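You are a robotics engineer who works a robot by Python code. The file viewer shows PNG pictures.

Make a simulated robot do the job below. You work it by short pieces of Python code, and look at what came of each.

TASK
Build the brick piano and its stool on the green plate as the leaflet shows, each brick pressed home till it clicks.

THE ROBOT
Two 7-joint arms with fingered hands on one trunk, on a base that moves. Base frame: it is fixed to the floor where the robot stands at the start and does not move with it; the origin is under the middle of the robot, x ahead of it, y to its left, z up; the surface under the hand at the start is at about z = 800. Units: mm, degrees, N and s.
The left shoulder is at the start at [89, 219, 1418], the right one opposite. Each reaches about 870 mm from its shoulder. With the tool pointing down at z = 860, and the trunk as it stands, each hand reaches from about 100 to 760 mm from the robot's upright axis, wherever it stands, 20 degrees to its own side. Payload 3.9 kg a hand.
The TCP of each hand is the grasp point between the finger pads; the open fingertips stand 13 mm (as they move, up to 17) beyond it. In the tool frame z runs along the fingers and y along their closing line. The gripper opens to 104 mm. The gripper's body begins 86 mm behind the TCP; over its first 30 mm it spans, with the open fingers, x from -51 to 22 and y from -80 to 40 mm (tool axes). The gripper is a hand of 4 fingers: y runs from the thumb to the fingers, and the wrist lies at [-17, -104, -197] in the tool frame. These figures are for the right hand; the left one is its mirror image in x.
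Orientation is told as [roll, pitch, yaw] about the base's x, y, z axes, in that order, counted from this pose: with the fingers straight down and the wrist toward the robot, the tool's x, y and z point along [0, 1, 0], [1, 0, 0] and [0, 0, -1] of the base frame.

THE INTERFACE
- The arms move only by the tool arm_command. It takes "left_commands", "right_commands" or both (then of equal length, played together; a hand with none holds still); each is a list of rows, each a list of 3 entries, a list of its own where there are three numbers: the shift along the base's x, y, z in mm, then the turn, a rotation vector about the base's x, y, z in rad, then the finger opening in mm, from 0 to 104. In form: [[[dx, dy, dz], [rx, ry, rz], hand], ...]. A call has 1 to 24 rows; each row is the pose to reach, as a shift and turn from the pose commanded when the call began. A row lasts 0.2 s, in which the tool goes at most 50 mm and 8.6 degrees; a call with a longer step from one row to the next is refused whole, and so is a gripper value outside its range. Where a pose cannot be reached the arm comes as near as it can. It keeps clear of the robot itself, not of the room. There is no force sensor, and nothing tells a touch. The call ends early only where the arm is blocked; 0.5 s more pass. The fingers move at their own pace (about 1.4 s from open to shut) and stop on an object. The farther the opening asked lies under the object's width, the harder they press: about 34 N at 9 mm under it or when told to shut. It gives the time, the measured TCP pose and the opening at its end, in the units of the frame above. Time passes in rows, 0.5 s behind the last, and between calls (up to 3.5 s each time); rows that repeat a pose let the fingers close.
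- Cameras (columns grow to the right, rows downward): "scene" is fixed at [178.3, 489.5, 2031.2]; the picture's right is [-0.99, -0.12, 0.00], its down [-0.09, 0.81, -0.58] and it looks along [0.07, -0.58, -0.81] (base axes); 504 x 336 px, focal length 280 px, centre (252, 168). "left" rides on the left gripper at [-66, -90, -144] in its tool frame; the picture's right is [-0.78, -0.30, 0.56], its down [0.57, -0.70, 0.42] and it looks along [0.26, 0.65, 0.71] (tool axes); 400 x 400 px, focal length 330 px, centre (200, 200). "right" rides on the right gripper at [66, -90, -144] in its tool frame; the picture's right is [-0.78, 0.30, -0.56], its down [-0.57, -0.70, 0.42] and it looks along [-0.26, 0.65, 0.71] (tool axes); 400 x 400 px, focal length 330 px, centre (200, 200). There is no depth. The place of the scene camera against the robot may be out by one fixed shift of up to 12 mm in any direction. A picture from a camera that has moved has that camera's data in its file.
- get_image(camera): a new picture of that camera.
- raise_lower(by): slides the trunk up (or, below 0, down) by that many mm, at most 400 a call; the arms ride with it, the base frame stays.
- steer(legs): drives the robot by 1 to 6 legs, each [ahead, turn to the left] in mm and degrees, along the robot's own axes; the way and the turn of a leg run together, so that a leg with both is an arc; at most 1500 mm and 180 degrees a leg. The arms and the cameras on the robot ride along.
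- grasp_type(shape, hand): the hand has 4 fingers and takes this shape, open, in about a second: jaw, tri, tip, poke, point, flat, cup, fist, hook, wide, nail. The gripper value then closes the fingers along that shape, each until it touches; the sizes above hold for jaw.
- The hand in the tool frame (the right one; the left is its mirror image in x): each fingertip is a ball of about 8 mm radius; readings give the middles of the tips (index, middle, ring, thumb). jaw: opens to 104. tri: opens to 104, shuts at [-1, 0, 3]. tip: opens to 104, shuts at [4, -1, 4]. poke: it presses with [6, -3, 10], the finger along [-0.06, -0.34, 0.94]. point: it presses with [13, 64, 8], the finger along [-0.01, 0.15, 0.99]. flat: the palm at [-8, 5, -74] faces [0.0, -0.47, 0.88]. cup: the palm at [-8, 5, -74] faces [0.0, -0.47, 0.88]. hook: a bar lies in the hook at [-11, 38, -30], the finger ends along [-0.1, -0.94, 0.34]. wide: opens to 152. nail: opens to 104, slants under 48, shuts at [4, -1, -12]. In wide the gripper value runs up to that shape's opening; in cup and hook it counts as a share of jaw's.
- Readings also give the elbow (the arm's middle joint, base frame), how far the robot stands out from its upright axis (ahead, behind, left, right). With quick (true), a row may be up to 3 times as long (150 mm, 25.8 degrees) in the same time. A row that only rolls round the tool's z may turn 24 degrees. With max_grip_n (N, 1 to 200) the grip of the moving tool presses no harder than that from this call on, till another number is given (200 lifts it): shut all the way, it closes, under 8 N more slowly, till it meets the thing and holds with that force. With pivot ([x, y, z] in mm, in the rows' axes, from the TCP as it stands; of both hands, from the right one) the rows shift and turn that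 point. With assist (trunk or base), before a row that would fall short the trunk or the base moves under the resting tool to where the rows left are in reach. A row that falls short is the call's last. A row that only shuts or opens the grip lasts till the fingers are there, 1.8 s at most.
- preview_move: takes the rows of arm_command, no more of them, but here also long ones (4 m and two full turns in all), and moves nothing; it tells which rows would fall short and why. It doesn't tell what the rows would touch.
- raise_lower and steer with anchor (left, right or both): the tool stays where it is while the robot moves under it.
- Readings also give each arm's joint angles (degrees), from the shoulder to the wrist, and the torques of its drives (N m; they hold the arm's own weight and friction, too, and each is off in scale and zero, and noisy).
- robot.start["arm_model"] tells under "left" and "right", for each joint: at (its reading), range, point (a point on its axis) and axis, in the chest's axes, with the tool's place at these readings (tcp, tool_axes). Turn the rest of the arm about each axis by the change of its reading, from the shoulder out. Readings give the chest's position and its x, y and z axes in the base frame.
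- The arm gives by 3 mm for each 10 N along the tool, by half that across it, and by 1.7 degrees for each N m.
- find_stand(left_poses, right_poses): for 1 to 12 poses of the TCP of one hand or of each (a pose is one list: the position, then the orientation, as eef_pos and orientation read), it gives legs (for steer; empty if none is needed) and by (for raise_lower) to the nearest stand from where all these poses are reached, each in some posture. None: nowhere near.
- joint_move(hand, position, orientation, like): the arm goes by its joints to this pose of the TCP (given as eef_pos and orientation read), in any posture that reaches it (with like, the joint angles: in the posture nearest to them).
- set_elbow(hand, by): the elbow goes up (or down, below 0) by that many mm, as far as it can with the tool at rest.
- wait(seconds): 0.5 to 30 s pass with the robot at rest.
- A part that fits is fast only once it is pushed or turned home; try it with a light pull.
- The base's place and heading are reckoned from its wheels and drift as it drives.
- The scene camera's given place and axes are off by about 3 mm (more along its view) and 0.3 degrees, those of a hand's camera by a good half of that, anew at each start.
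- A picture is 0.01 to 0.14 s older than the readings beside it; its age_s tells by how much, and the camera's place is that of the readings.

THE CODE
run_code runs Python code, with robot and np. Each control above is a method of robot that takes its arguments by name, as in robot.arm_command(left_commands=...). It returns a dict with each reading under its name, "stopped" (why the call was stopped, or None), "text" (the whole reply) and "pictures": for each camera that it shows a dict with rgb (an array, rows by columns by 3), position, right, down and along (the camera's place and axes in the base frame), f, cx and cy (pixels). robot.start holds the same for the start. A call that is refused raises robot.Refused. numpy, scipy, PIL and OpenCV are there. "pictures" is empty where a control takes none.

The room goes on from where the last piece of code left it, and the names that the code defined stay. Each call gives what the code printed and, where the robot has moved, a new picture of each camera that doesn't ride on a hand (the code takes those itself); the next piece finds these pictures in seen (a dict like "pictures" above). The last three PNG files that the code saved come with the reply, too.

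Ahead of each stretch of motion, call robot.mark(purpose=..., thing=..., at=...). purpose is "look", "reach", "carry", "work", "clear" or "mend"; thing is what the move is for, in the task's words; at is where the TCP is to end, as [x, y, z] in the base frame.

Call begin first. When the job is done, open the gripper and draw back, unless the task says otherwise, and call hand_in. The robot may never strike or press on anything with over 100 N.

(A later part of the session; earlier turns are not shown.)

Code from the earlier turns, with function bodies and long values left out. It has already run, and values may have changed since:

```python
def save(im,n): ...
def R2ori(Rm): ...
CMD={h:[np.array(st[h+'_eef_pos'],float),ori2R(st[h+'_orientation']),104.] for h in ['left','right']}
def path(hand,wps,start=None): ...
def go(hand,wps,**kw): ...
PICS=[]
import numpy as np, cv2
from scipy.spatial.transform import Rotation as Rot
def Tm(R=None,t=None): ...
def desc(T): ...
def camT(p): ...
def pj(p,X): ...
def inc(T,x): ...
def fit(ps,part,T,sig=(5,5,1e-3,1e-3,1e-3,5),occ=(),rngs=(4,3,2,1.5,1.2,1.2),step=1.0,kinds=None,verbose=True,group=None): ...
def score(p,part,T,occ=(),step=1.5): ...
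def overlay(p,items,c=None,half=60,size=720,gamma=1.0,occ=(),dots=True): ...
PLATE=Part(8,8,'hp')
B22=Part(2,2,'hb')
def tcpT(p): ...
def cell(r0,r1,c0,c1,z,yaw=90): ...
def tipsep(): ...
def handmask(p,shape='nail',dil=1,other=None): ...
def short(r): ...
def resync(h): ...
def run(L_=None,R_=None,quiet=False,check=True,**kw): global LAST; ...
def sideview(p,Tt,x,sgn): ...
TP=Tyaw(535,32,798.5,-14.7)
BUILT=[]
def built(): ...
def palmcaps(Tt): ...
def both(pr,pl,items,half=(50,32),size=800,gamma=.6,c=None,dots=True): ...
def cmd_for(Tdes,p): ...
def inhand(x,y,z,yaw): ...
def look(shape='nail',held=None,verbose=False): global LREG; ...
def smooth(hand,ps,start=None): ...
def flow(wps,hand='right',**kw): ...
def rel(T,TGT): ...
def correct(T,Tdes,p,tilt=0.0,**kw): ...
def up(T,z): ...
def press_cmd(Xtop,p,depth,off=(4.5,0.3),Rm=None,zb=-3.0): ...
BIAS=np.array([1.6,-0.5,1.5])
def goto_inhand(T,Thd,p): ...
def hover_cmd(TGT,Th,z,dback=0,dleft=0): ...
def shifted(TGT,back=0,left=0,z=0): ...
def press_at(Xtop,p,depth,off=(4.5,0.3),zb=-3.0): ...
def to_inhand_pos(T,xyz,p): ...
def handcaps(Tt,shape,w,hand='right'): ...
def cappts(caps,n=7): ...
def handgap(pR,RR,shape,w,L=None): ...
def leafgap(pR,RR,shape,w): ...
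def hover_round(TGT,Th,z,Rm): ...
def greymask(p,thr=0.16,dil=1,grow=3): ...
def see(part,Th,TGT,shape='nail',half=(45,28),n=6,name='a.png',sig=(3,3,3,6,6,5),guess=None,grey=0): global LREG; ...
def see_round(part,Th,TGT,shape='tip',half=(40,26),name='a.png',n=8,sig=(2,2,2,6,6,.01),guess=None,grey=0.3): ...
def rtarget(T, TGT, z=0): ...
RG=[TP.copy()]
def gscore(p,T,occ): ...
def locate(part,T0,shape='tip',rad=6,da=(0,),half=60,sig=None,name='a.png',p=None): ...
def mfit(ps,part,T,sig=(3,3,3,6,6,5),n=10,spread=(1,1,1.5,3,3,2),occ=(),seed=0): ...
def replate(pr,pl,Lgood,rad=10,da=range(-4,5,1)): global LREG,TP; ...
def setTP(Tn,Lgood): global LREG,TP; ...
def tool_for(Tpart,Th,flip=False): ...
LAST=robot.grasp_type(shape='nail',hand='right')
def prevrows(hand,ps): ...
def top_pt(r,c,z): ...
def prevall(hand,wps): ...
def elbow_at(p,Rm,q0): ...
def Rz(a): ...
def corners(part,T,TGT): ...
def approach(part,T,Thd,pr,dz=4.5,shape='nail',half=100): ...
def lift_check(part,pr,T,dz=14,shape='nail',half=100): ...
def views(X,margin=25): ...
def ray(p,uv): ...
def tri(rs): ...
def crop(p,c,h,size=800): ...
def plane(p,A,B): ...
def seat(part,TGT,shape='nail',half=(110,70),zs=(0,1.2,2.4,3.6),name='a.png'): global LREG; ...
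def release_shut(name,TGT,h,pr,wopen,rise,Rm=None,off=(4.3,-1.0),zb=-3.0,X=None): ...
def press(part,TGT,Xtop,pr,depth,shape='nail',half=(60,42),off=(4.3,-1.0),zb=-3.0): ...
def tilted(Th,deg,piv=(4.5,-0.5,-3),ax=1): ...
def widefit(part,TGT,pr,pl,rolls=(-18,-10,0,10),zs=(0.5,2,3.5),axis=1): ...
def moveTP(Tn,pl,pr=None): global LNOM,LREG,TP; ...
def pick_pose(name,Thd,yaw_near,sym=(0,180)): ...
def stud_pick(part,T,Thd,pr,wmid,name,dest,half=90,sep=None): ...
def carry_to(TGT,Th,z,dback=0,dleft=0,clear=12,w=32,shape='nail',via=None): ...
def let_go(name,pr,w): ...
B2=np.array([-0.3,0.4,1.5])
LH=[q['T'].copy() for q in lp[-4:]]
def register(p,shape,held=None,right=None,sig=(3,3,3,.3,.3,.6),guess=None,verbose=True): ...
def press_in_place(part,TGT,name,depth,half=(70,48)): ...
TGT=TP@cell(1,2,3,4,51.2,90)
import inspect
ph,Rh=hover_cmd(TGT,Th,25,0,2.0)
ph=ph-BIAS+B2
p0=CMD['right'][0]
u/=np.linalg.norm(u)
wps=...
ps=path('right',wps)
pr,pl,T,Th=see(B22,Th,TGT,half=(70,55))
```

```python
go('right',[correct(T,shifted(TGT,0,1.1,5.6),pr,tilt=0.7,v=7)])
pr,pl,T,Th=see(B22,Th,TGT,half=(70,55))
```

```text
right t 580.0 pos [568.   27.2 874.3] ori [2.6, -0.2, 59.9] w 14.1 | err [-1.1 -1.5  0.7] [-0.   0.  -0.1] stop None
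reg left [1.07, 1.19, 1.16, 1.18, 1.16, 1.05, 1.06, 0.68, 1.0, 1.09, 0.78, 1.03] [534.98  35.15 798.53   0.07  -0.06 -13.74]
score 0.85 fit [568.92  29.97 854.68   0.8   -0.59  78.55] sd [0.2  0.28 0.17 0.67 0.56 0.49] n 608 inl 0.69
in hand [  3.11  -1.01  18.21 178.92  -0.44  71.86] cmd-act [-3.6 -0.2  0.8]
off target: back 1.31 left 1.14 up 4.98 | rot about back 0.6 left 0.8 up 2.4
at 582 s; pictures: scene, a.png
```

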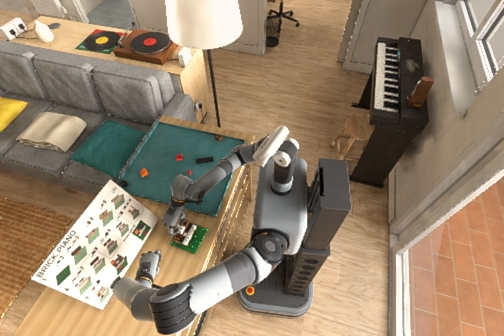

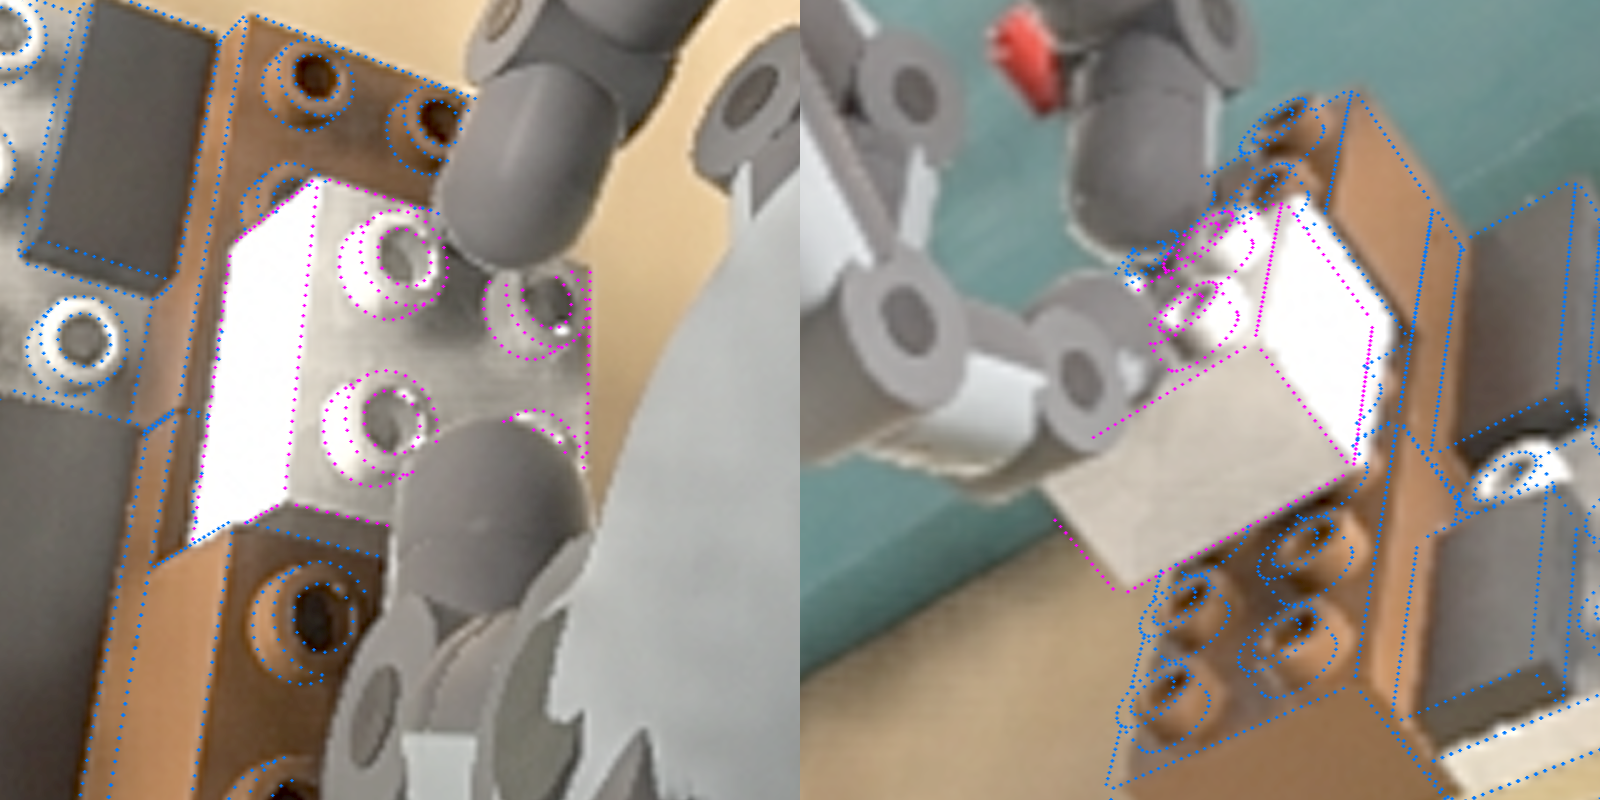

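```python
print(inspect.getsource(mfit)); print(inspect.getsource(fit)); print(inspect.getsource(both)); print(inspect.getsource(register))
ThA=Tm(Rot.from_euler('xyz',[178.6,-1.68,74.53],degrees=True).as_matrix(),[3.61,-1.58,17.96])
TA=tcpT(pr)@ThA; rel(TA,TGT); print([score(p,B22,X,built(),1.0) for X in (TA,T) for p in (pr,pl)])
save(both(pr,pl,[(B22,TA)]+built(),half=(60,45)),'a.png')
```

```text
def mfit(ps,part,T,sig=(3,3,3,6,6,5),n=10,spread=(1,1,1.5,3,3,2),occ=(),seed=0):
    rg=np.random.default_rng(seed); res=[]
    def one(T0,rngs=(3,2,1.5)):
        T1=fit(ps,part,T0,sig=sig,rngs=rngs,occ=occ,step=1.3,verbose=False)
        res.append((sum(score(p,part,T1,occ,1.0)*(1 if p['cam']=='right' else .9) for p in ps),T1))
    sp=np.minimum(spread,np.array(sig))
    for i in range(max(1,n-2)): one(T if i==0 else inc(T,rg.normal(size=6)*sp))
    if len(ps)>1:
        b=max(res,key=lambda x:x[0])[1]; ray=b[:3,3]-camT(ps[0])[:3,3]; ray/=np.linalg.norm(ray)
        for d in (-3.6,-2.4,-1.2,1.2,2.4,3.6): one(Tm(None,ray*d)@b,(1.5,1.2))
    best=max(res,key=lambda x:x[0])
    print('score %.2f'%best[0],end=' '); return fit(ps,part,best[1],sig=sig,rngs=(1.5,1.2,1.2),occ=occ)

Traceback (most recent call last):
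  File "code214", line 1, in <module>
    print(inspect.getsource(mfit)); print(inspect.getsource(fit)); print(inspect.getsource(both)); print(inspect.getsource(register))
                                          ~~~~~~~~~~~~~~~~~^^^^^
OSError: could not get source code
at 582 s; pictures: none, as the robot has not moved
```

```python
ThA=Tm(Rot.from_euler('xyz',[178.6,-1.68,74.53],degrees=True).as_matrix(),[3.61,-1.58,17.96])
TA=tcpT(pr)@ThA; rel(TA,TGT); print([round(score(p,B22,X,built(),1.0),2) for X in (TA,T) for p in (pr,pl)])
a=both(pr,pl,[(B22,TA)]+built(),half=(60,45)); b=both(pr,pl,[],half=(60,45)) if False else None
save(a,'a.png')
```

```text
off target: back 0.67 left 0.72 up 5.24 | rot about back -0.7 left 0.5 up -0.3
[np.float64(0.31), np.float64(0.35), np.float64(0.54), np.float64(0.35)]
at 582 s; pictures: a.png
```

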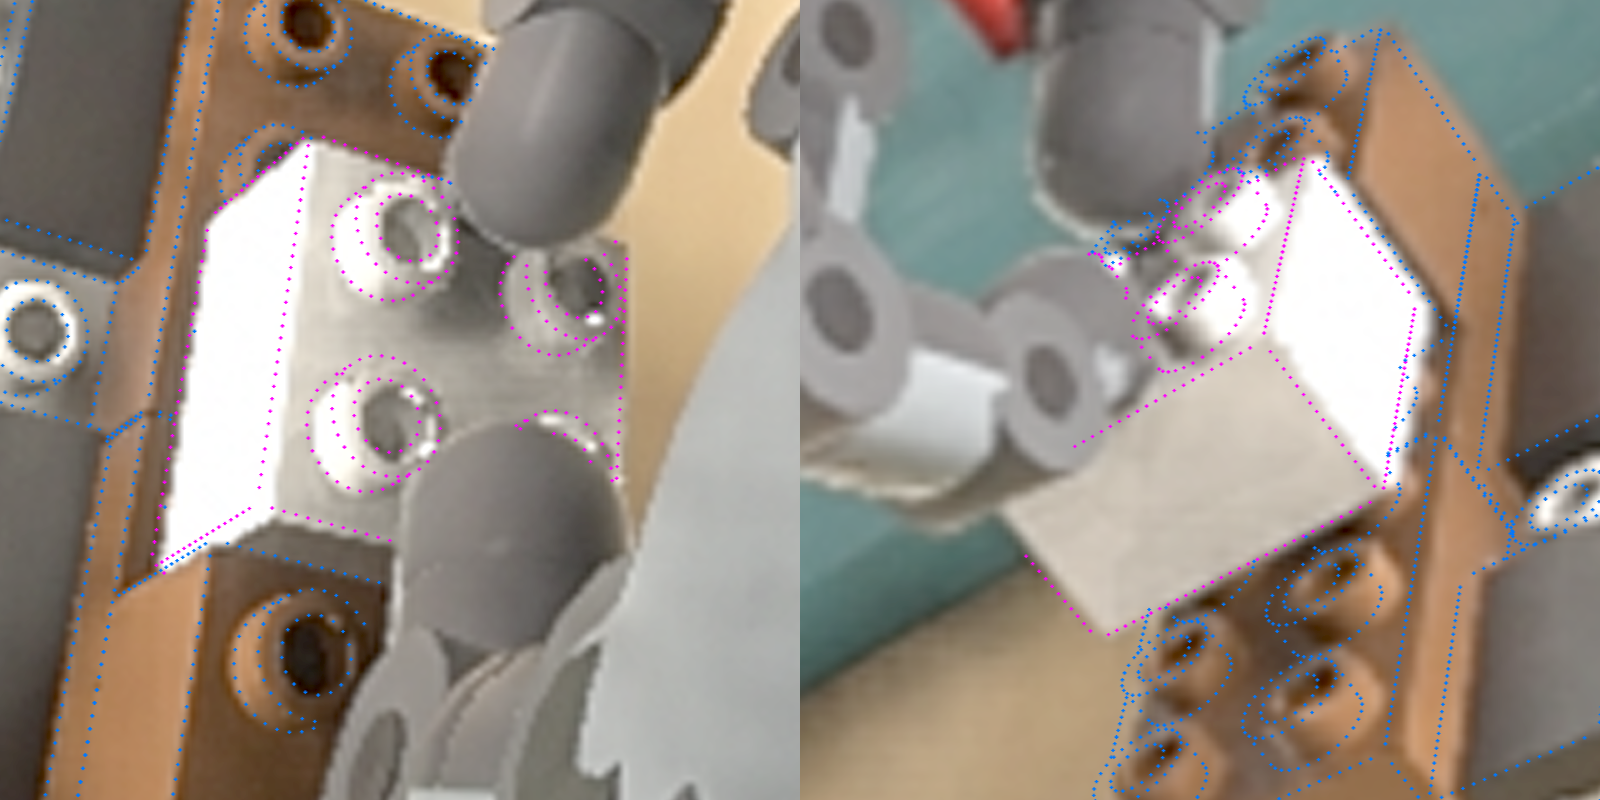

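```python
for s in (1,2,3):
    X=mfit([pr,pl],B22,TA,n=10,occ=built(),sig=(3,3,3,6,6,5),seed=s); rel(X,TGT); print([round(score(p,B22,X,built(),1.0),2) for p in (pr,pl)])
X1=mfit([pr],B22,T,n=8,occ=built(),sig=(2,2,.5,4,4,4)); rel(X1,TGT)
X2=mfit([pl],B22,T,n=8,occ=built(),sig=(2,1,1,4,4,4)); rel(X2,TGT)
print(pr['gs'],pl['gs'],desc(tcpT(pr)))
save(both(pr,pl,[(B22,X)]+built(),half=(50,36)),'a.png')
```

```text
score 0.85 fit [568.92  29.97 854.68   0.8   -0.59  78.55] sd [0.2  0.28 0.17 0.67 0.56 0.49] n 608 inl 0.69
off target: back 1.31 left 1.14 up 4.98 | rot about back 0.6 left 0.8 up 2.4
[np.float64(0.54), np.float64(0.35)]
score 0.85 fit [568.92  29.97 854.68   0.8   -0.59  78.55] sd [0.2  0.28 0.17 0.67 0.56 0.49] n 608 inl 0.69
off target: back 1.31 left 1.14 up 4.98 | rot about back 0.6 left 0.8 up 2.4
[np.float64(0.54), np.float64(0.35)]
score 0.85 fit [568.92  29.97 854.68   0.8   -0.59  78.55] sd [0.2  0.28 0.17 0.67 0.56 0.49] n 608 inl 0.69
off target: back 1.31 left 1.14 up 4.98 | rot about back 0.6 left 0.8 up 2.4
[np.float64(0.54), np.float64(0.35)]
score 0.55 fit [568.77  29.94 854.68   1.61  -0.74  78.06] sd [0.35 0.4  0.44 0.85 0.61 0.52] n 324 inl 0.77
off target: back 1.17 left 1.08 up 4.98 | rot about back 0.7 left 1.6 up 1.9
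score 0.53 fit [566.95  31.16 854.86   1.7   -1.11  75.72] sd [0.28 0.84 0.4  0.78 0.75 0.67] n 309 inl 0.77
off target: back -0.89 left 1.83 up 5.16 | rot about back 1.1 left 1.7 up -0.5
2.0823014538373643 1.1883768889287314 [572.64  28.87 872.77 179.61  -2.11 150.42]
at 582 s; pictures: a.png
```

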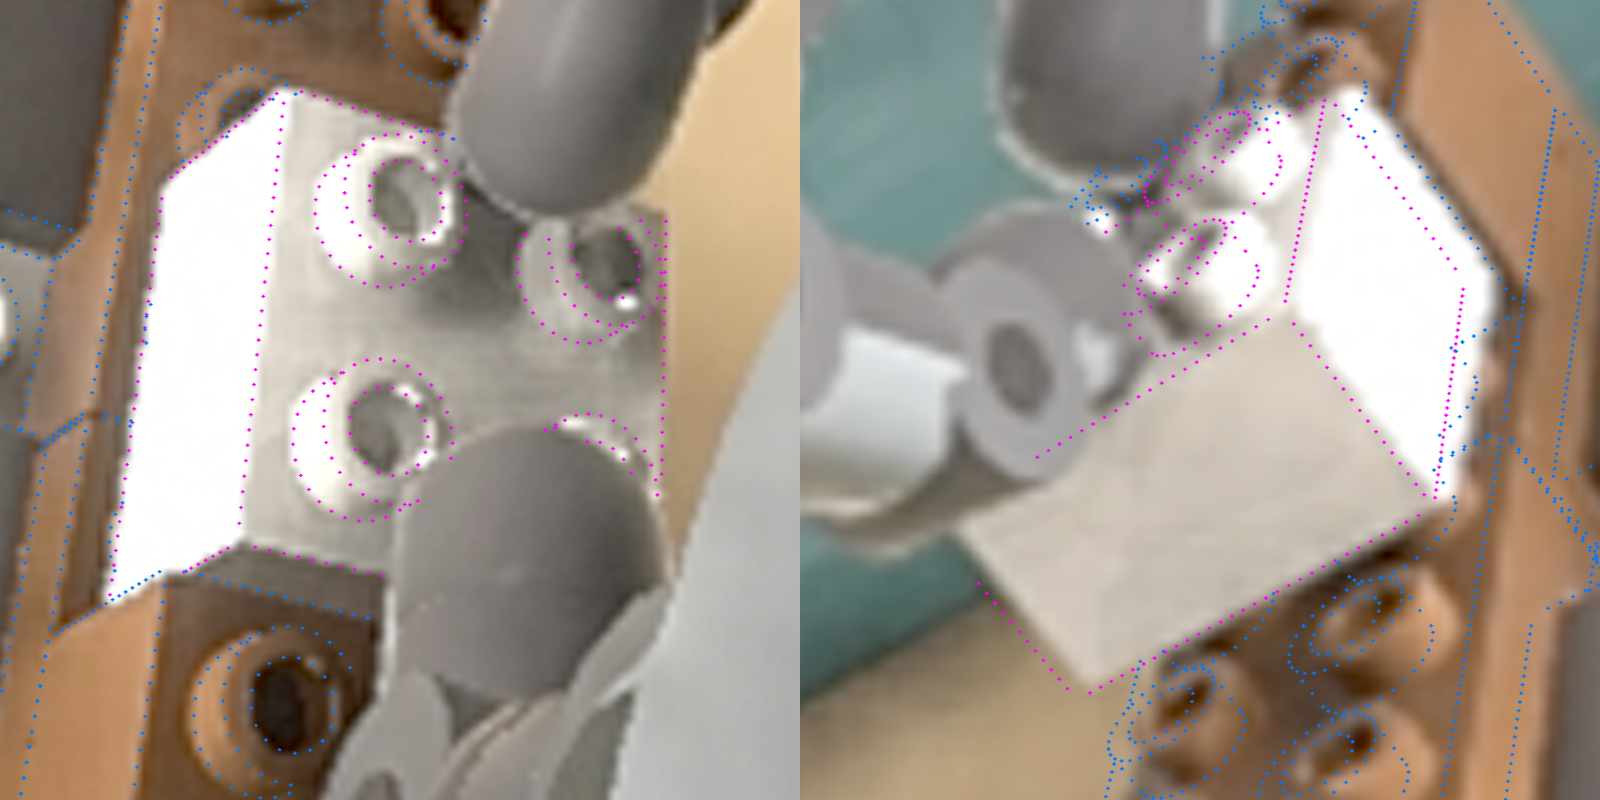

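```python
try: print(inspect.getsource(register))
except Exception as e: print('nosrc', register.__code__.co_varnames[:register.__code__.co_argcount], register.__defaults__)
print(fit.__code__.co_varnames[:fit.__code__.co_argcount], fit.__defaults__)
print(len(LH), len(RG))
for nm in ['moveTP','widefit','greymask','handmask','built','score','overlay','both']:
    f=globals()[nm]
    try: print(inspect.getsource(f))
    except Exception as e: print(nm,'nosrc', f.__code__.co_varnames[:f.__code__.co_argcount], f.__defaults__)
im=overlay(pl,built()+[(PLATE,TP)],c=(200,200),half=200,size=1200); save(im,'a.png')
```

```text
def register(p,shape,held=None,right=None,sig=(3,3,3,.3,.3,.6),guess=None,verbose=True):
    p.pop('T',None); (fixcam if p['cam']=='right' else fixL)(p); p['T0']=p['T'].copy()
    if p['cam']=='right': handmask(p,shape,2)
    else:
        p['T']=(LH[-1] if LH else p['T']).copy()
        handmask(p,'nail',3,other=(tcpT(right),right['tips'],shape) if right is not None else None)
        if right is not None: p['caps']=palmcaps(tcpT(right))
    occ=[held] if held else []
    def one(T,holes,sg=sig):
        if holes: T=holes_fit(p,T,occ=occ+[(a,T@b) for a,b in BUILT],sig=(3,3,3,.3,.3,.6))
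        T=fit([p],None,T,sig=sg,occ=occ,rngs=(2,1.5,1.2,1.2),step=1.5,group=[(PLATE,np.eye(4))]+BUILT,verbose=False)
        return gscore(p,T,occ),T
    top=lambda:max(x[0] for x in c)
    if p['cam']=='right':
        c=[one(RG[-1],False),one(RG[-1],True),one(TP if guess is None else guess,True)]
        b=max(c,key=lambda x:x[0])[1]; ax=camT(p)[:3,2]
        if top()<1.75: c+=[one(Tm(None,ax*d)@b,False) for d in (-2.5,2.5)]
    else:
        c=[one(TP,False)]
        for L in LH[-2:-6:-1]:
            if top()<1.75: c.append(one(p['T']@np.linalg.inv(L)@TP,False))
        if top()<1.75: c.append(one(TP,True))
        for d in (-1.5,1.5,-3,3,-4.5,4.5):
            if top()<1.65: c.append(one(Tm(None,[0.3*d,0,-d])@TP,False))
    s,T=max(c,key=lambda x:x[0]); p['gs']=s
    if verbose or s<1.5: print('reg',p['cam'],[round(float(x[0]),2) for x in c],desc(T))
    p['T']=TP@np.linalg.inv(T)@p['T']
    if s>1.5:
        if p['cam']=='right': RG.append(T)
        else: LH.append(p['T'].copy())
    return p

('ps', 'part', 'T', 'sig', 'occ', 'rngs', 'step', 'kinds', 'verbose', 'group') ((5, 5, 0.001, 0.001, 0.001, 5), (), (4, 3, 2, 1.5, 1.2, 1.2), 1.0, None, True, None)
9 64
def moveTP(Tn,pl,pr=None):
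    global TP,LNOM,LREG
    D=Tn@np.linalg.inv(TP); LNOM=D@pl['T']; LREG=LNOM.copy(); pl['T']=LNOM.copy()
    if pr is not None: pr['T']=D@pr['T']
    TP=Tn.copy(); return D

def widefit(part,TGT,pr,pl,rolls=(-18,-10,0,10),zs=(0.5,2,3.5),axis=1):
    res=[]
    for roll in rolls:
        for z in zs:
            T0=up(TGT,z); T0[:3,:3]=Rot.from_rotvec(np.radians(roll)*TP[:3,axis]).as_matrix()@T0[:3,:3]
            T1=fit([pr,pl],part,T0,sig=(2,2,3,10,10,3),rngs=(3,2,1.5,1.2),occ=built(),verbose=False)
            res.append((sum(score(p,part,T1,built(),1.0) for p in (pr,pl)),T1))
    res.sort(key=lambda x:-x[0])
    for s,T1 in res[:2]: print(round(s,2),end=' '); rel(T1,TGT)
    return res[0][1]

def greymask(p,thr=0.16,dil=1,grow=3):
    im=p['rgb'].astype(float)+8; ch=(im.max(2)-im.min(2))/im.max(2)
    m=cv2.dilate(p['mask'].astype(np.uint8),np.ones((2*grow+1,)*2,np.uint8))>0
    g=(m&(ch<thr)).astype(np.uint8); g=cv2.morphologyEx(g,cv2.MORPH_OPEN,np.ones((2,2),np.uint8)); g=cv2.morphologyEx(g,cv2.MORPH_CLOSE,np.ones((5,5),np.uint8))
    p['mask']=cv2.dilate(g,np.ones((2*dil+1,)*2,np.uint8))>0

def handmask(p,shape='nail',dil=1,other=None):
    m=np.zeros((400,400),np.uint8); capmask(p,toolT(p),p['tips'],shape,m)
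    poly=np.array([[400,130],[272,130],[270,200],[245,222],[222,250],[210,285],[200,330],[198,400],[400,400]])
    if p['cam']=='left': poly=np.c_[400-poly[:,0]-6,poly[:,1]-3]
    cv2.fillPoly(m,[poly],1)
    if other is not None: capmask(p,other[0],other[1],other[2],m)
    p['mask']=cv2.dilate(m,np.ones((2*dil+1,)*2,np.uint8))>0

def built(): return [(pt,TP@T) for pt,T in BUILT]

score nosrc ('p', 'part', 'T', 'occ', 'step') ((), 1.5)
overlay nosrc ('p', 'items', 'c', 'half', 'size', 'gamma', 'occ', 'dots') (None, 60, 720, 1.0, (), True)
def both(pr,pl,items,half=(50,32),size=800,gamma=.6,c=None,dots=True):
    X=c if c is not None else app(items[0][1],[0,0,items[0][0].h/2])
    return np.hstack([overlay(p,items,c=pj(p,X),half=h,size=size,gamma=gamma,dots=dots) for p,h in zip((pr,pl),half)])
at 582 s; pictures: a.png
```

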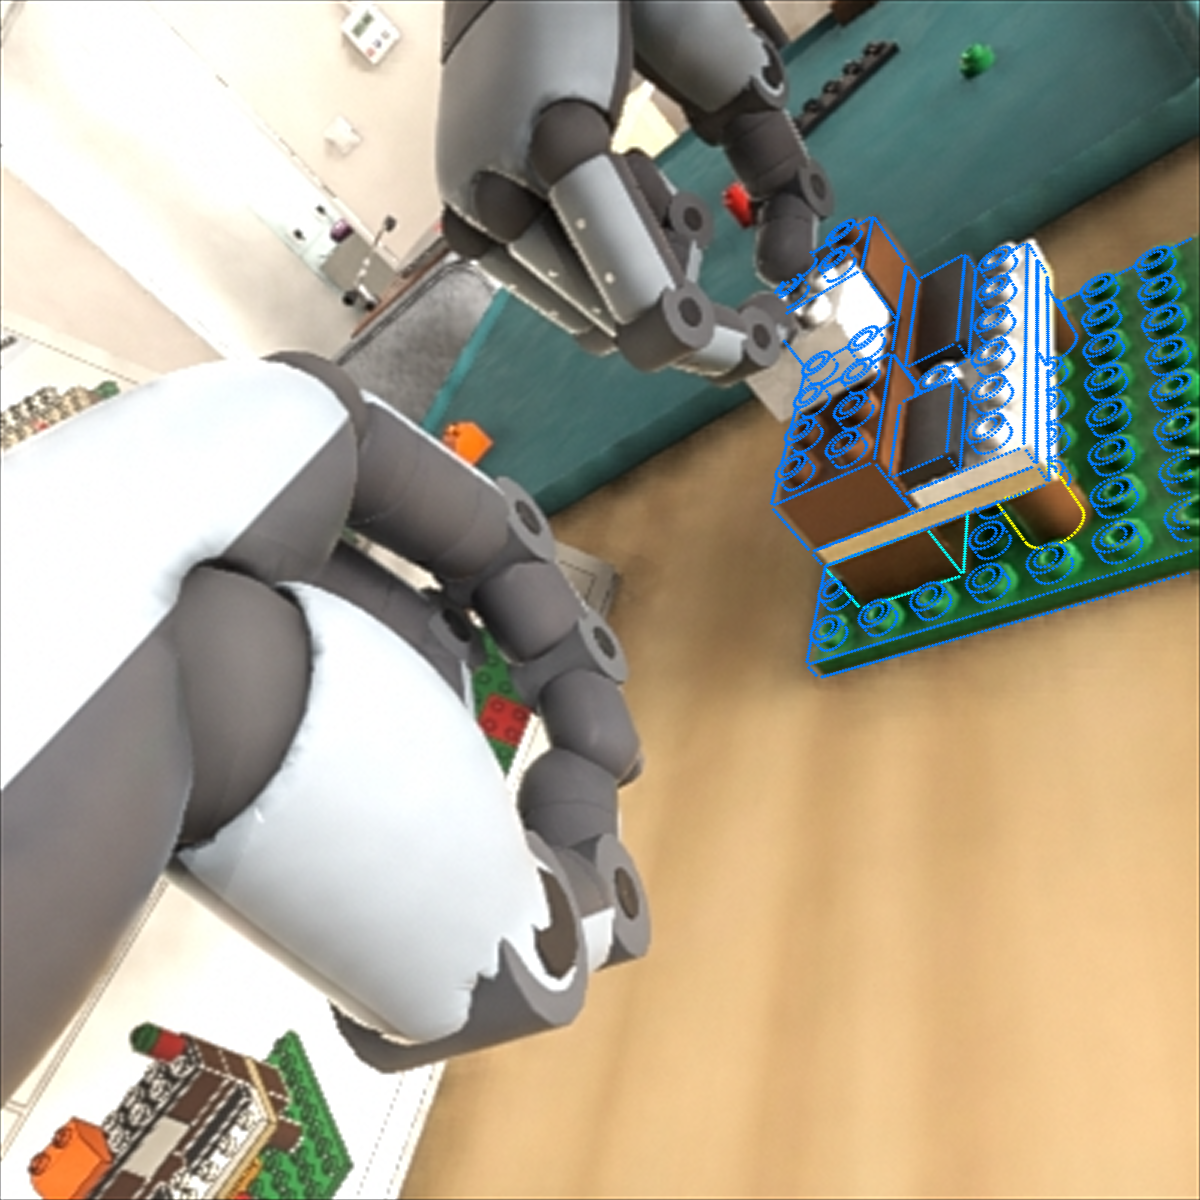

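```python
def rereg(p,occ,n=10,sig=(4,4,4,1.5,1.5,1.5),seed=0,sp=(1,1,1,.4,.4,.6)):
    rg=np.random.default_rng(seed); res=[]
    for i in range(n):
        T0=TP if i==0 else inc(TP,rg.normal(size=6)*np.array(sp))
        T1=fit([p],None,T0,sig=sig,occ=occ,rngs=(3,2,1.5,1.2,1.2),step=1.5,group=[(PLATE,np.eye(4))]+BUILT,verbose=False)
        res.append((gscore(p,T1,occ),T1))
    res.sort(key=lambda x:-x[0]); print(p['cam'],[round(float(x[0]),2) for x in res],desc(res[0][1]))
    p['T']=TP@np.linalg.inv(res[0][1])@p['T']; p['gs']=res[0][0]
    return p
rereg(pl,[(B22,T)]); rereg(pr,[(B22,T)],n=6,sig=(3,3,3,.6,.6,.8))
X=mfit([pr,pl],B22,T,n=8,occ=built(),sig=(3,3,3,6,6,5)); rel(X,TGT); print([round(score(p,B22,X,built(),1.0),2) for p in (pr,pl)])
save(both(pr,pl,[(B22,X)]+built()+[(PLATE,TP)],half=(80,70)),'a.png')
```

```text
left [1.92, 1.92, 1.92, 1.92, 1.91, 1.91, 1.51, 1.19, 1.04, 1.02] [534.34  37.44 798.7    0.     0.11 -13.51]
right [2.08, 2.08, 2.08, 2.08, 2.08, 1.12] [536.3   36.8  798.49  -0.     0.01 -13.8 ]
score 1.04 fit [568.78  29.91 854.54   1.7   -0.77  77.48] sd [0.17 0.23 0.14 0.57 0.48 0.44] n 645 inl 0.73
off target: back 1.18 left 1.06 up 4.84 | rot about back 0.8 left 1.7 up 1.3
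[np.float64(0.55), np.float64(0.54)]
at 582 s; pictures: a.png
```

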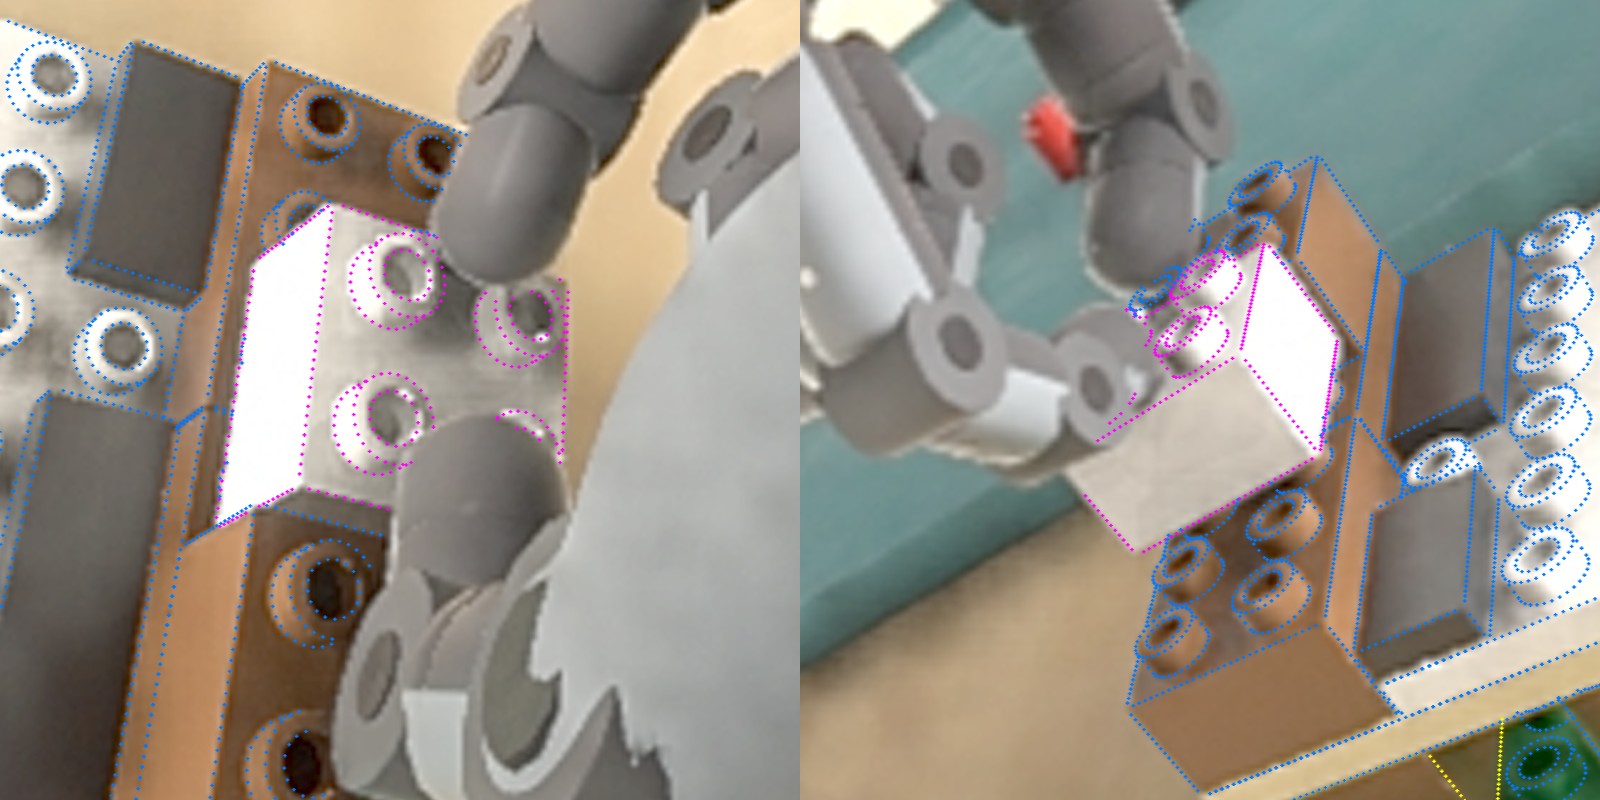

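```python
LH.append(pl['T'].copy()); T=X; Th=np.linalg.inv(tcpT(pr))@T
_register=register
def register(p,shape,held=None,right=None,**kw):
    p=_register(p,shape,held=held,right=right,**kw)
    if p['gs']<1.55:
        rereg(p,[held] if held else [],n=8)
        if p['gs']>1.5 and p['cam']=='left': LH.append(p['T'].copy())
    return p
go('right',[correct(T,shifted(TGT,-0.2,0.2,4.9),pr,tilt=0.5),correct(T,shifted(TGT,-0.2,0.2,2.6),pr,tilt=0.5)])
pr,pl,T,Th=see(B22,Th,TGT,half=(70,55))
```

```text
right t 585.0 pos [566.8  27.4 872.3] ori [1.6, 0.2, 58.7] w 14.1 | err [-0.5 -0.9  0.9] [-0.3  0.1  0. ] stop None
score 1.03 fit [567.22  29.21 852.83   0.95  -1.19  76.87] sd [0.17 0.23 0.15 0.59 0.5  0.43] n 628 inl 0.75
in hand [  3.37  -1.29  18.13 179.86   0.93  72.55] cmd-act [-3.8 -0.2  0.5]
off target: back -0.16 left 0.00 up 3.13 | rot about back 1.2 left 1.0 up 0.7
at 587 s; pictures: scene, a.png
```

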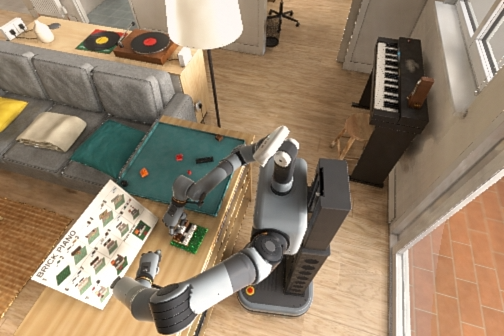

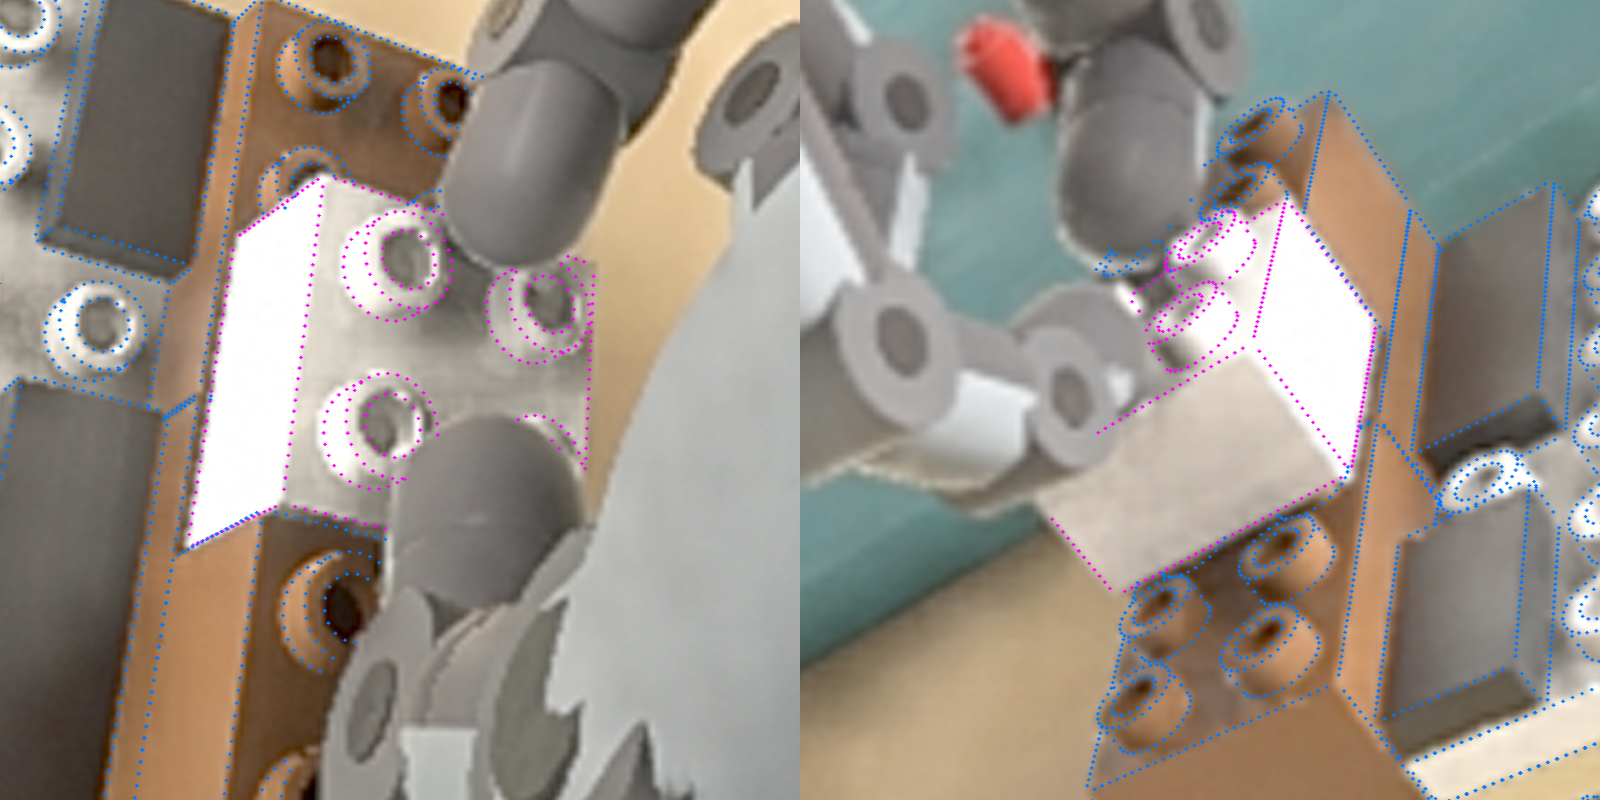

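```python
pr,pl,T=press_in_place(B22,TGT,'white 2x2 brick',16,half=(70,50))
```

```text
right t 588.3 pos [566.5  26.7 866. ] ori [1.2, -0.3, 58.6] w 17.3 | err [-0.8 -1.6 10.6] [-0.1 -0.5 -0.1] stop None
score 1.18 reg 2.06 1.89 tool [571.42  28.59 866.3  179.65  -0.77 149.33] cmd-act [ -4.2  -0.3 -10.9]
off target: back -0.10 left -0.04 up 0.33 | rot about back -0.3 left 2.1 up 0.4
(array([  8. ,  14. , -12.9]), array([  0.7, -18.2, -14. ]), np.float64(33.0), array([-10.2,  -3.4, -56.7])) [([16.0, 16.0], 0.86), ([48.0, 16.0], -0.33), ([16.0, -16.0], 1.0), ([48.0, -16.0], -0.19)]
at 589 s; pictures: scene, a.png
```

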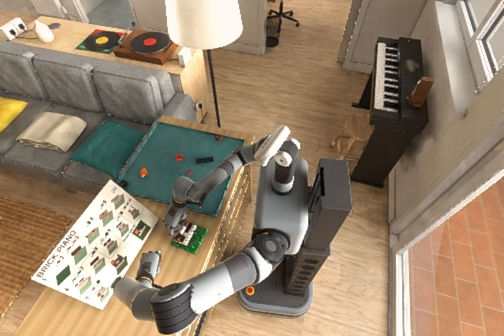

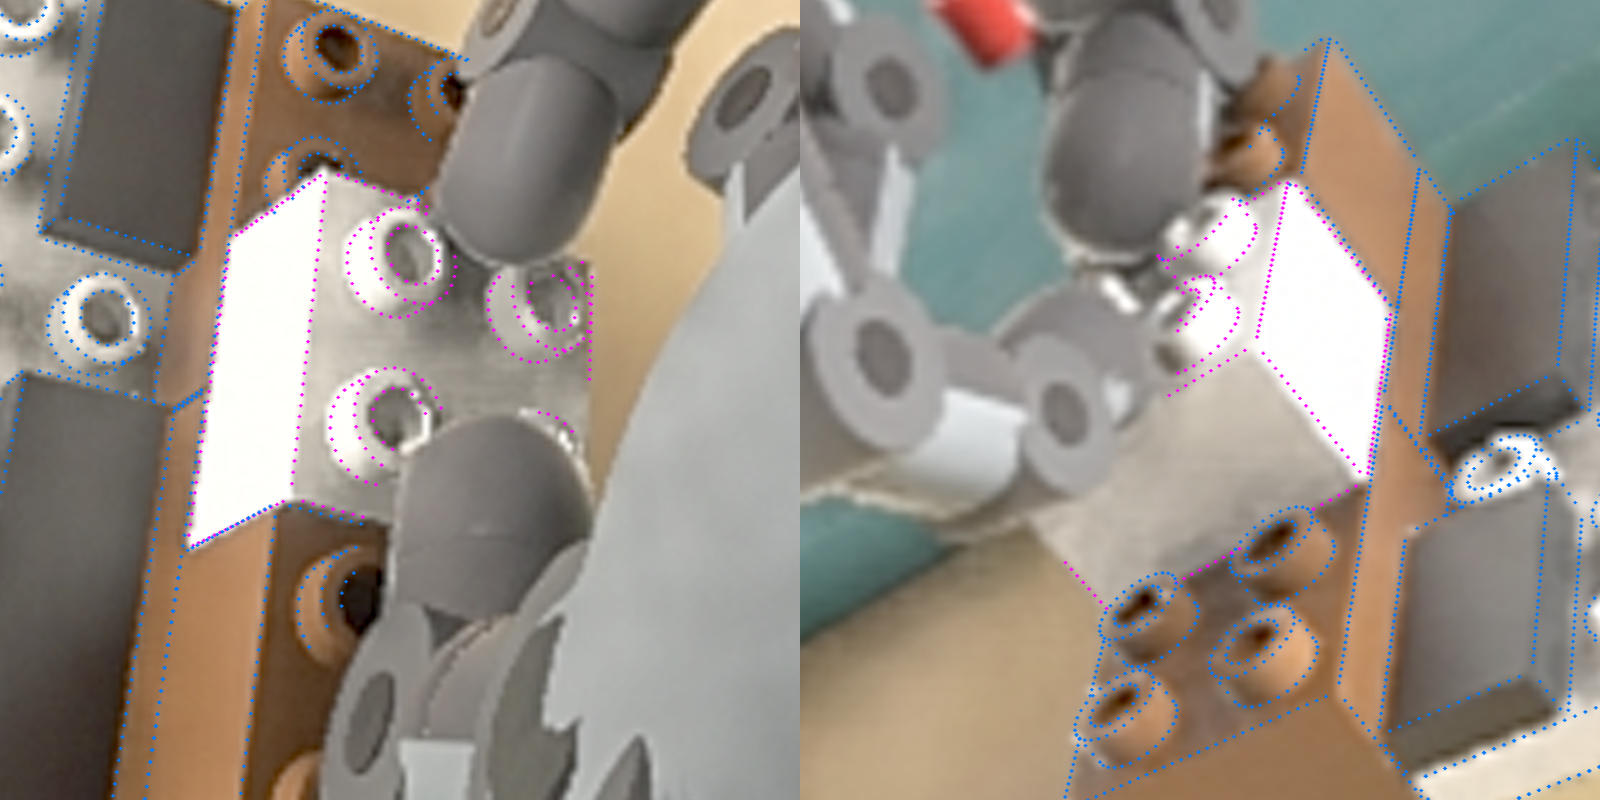

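```python
a=both(pr,pl,[(B22,TGT)],half=(45,36),dots=False,gamma=1.0)
def raw(p,X,half,size=800,gamma=1.0):
    c=pj(p,X); s=size/(2*half); M=np.array([[s,0,size/2-s*(c[0]-0.5)-0.5],[0,s,size/2-s*(c[1]-0.5)-0.5]])
    im=cv2.warpAffine(p['rgb'],M,(size,size),flags=cv2.INTER_CUBIC); return (255*(im/255.)**gamma).astype(np.uint8)
X=top_pt(2.5,4,60)
save(np.hstack([raw(pr,X,45),raw(pl,X,36)]),'a.png'); save(both(pr,pl,[(B22,TGT)]+built(),half=(45,36),c=X,gamma=1.0),'b.png')
```

```text
at 589 s; pictures: a.png, b.png
```

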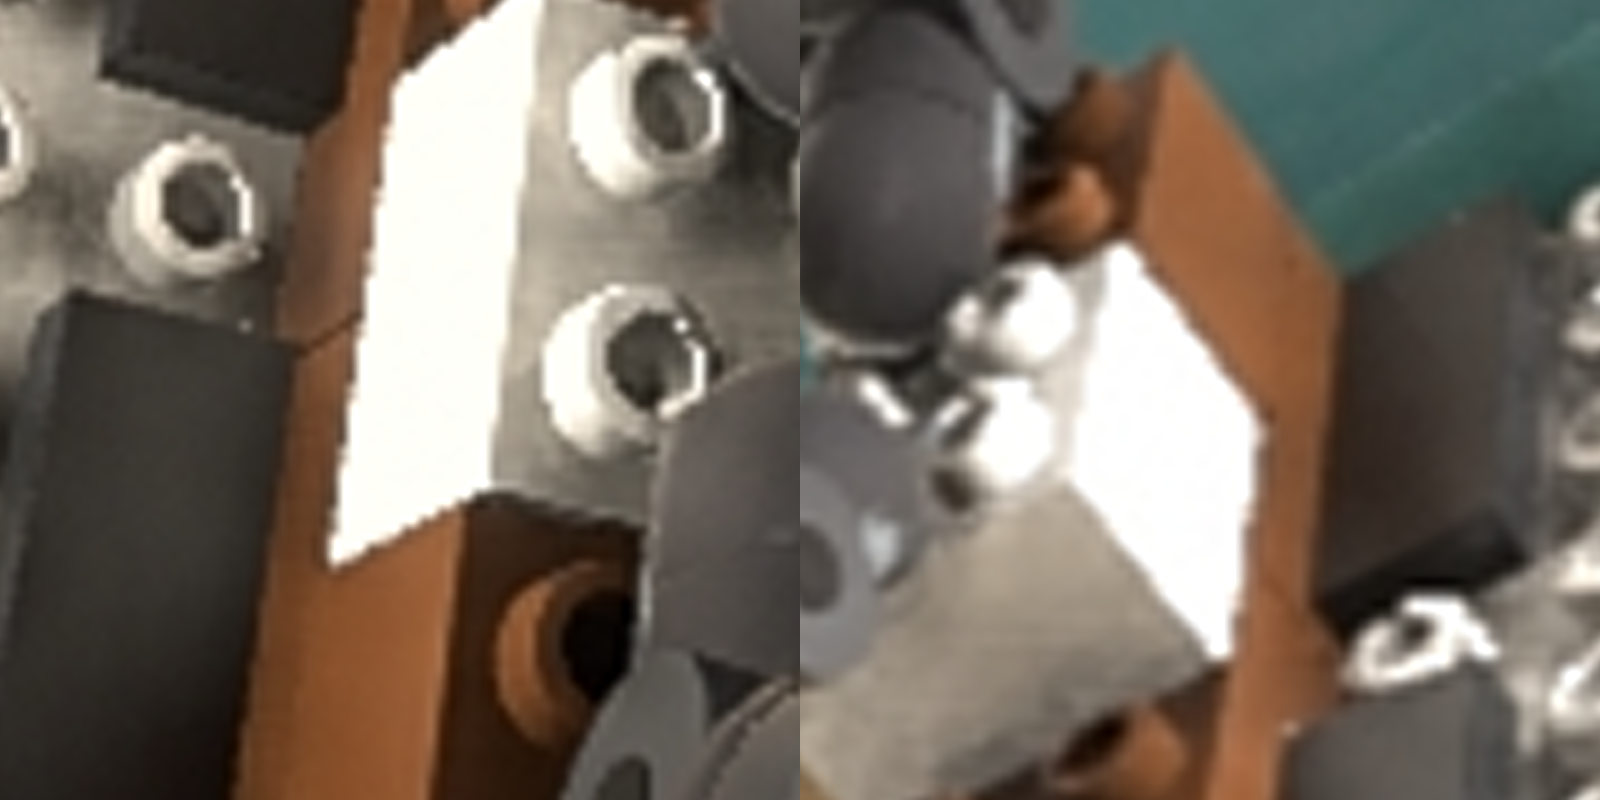

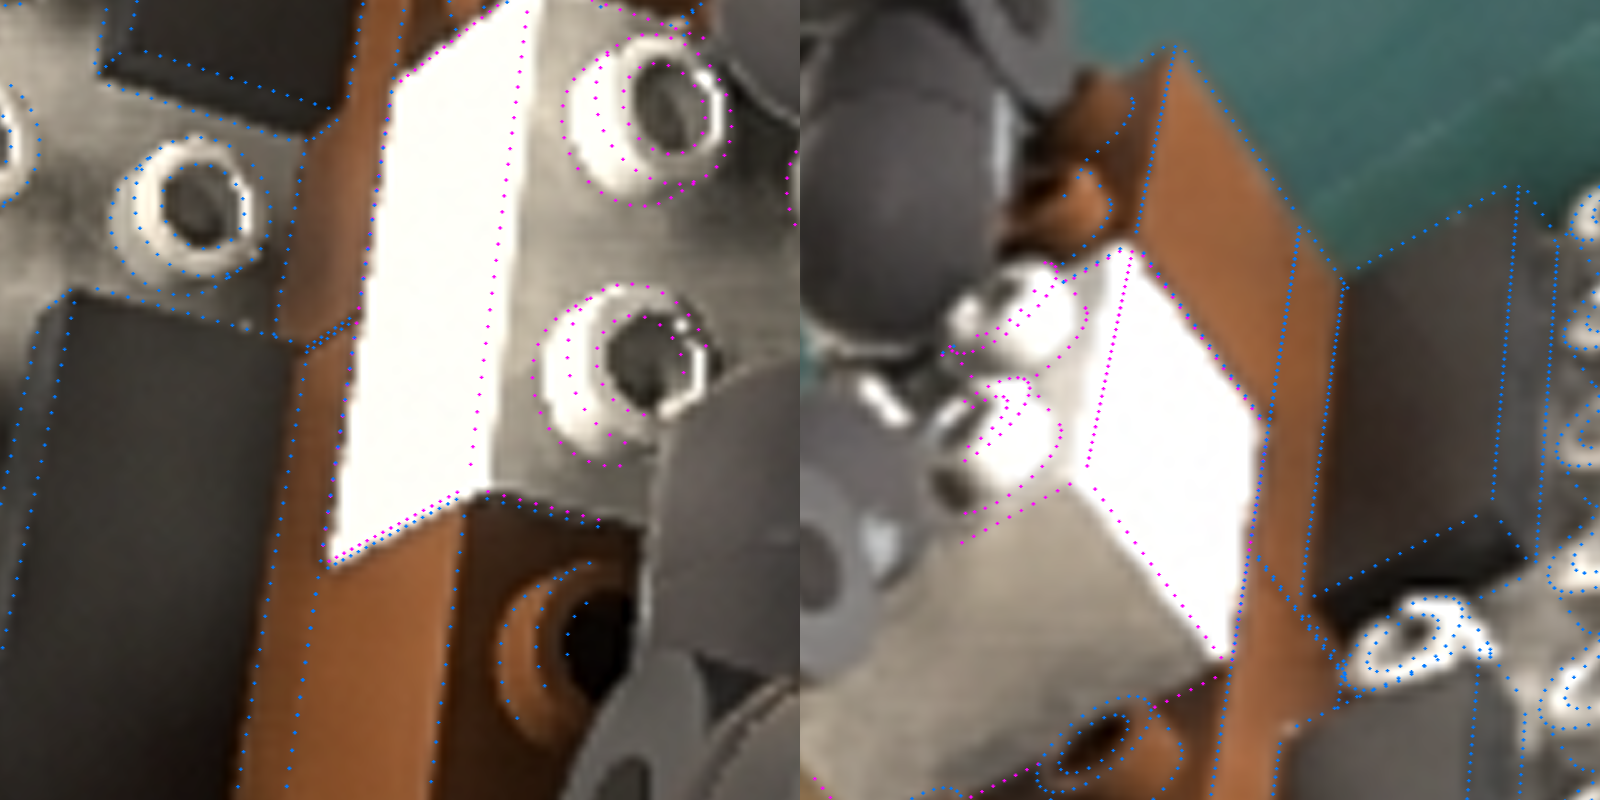

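```python
pr0,pl0=pr,pl
pr,pl,T=press_in_place(B22,TGT,'white 2x2 brick',4,half=(70,50))
X=top_pt(2.5,4,60)
save(np.hstack([raw(pr,X,45),raw(pl,X,36)]),'a.png')
```

```text
right t 589.1 pos [566.3  26.8 865.8] ori [1.1, -0.1, 58.5] w 17.5 | err [-1.  -1.5 14.4] [-0.3 -0.5 -0.2] stop None
score 1.13 reg 2.07 1.91 tool [571.3   28.66 866.15 179.76  -0.63 149.18] cmd-act [ -4.   -0.4 -14.8]
off target: back -0.11 left -0.03 up 0.43 | rot about back -0.4 left 1.8 up 0.6
(array([  7.9,  14. , -11.5]), array([  0.7, -18.2, -14. ]), np.float64(33.1), array([-10.2,  -3.4, -56.7])) [([16.0, 16.0], 0.81), ([48.0, 16.0], -0.18), ([16.0, -16.0], 1.05), ([48.0, -16.0], 0.05)]
at 589 s; pictures: scene, a.png
```

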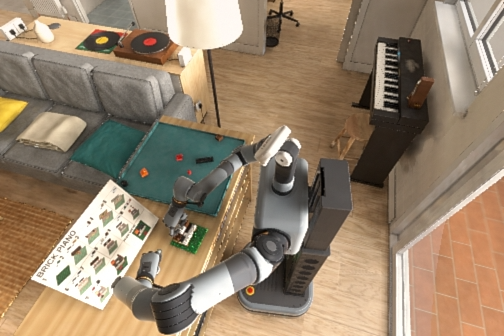

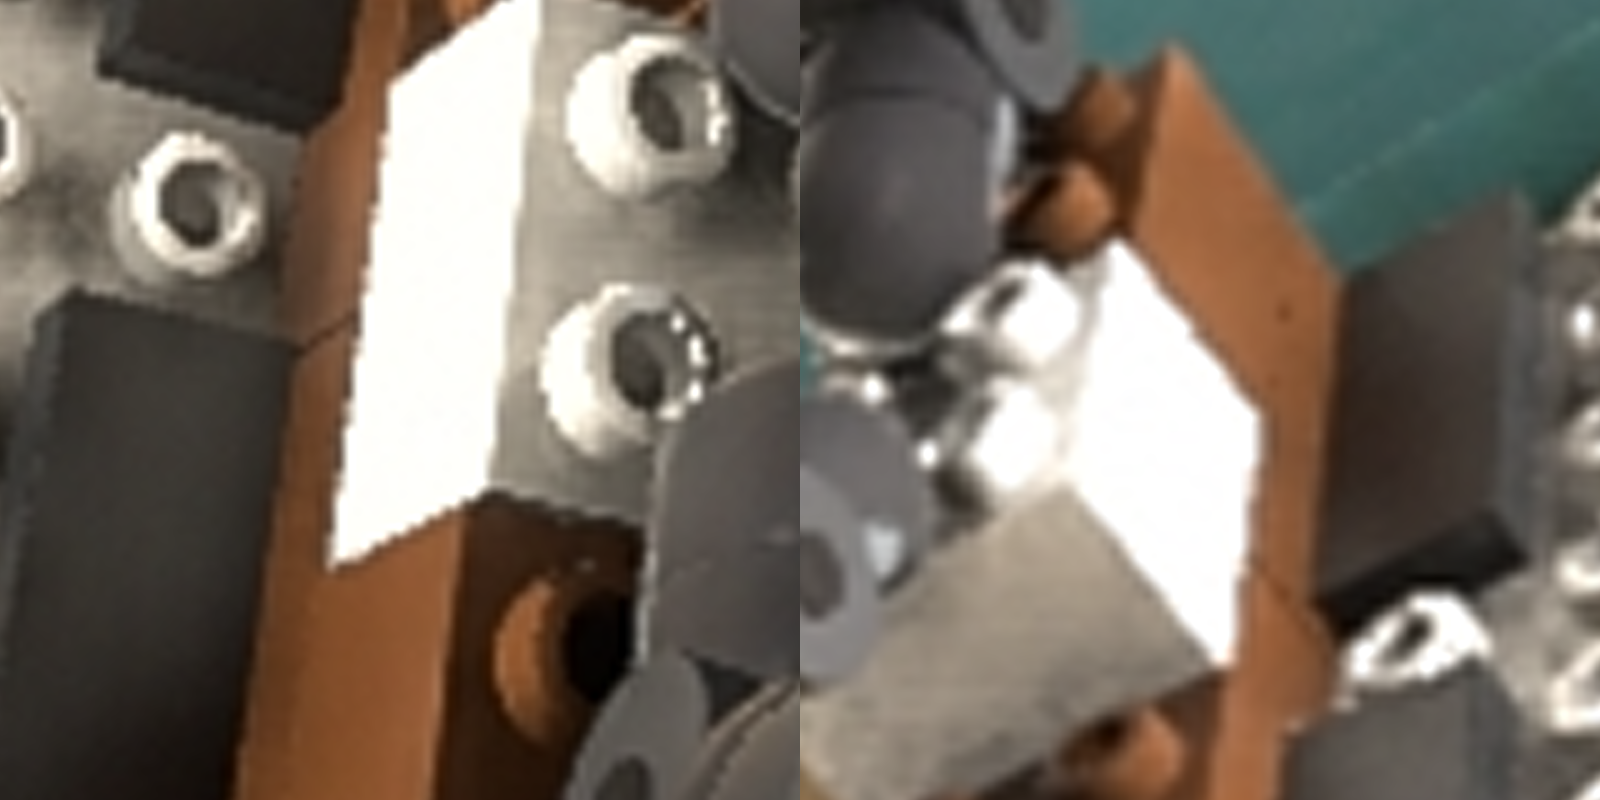

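```python
BUILT.append((B22,cell(1,2,3,4,51.2,90)))
X=np.array([505,-565,815.])
L=[]
for i,p in enumerate(PICS):
    try:
        c=pj(p,X); d=(X-camT(p)[:3,3])@camT(p)[:3,2]
        if p['cam']!='scene' and d>0 and 5<c[0]<395 and 5<c[1]<395: L.append((i,p['cam'],round(d),c.round()))
    except Exception as e: pass
print(L)
```

```text
[(3, 'left', 829, array([337.,  81.])), (12, 'right', 227, array([331., 284.])), (13, 'right', 227, array([331., 284.])), (14, 'right', 223, array([330., 284.])), (15, 'right', 223, array([330., 284.])), (16, 'right', 245, array([299., 293.])), (17, 'right', 245, array([299., 293.]))]
at 589 s; pictures: none, as the robot has not moved
```

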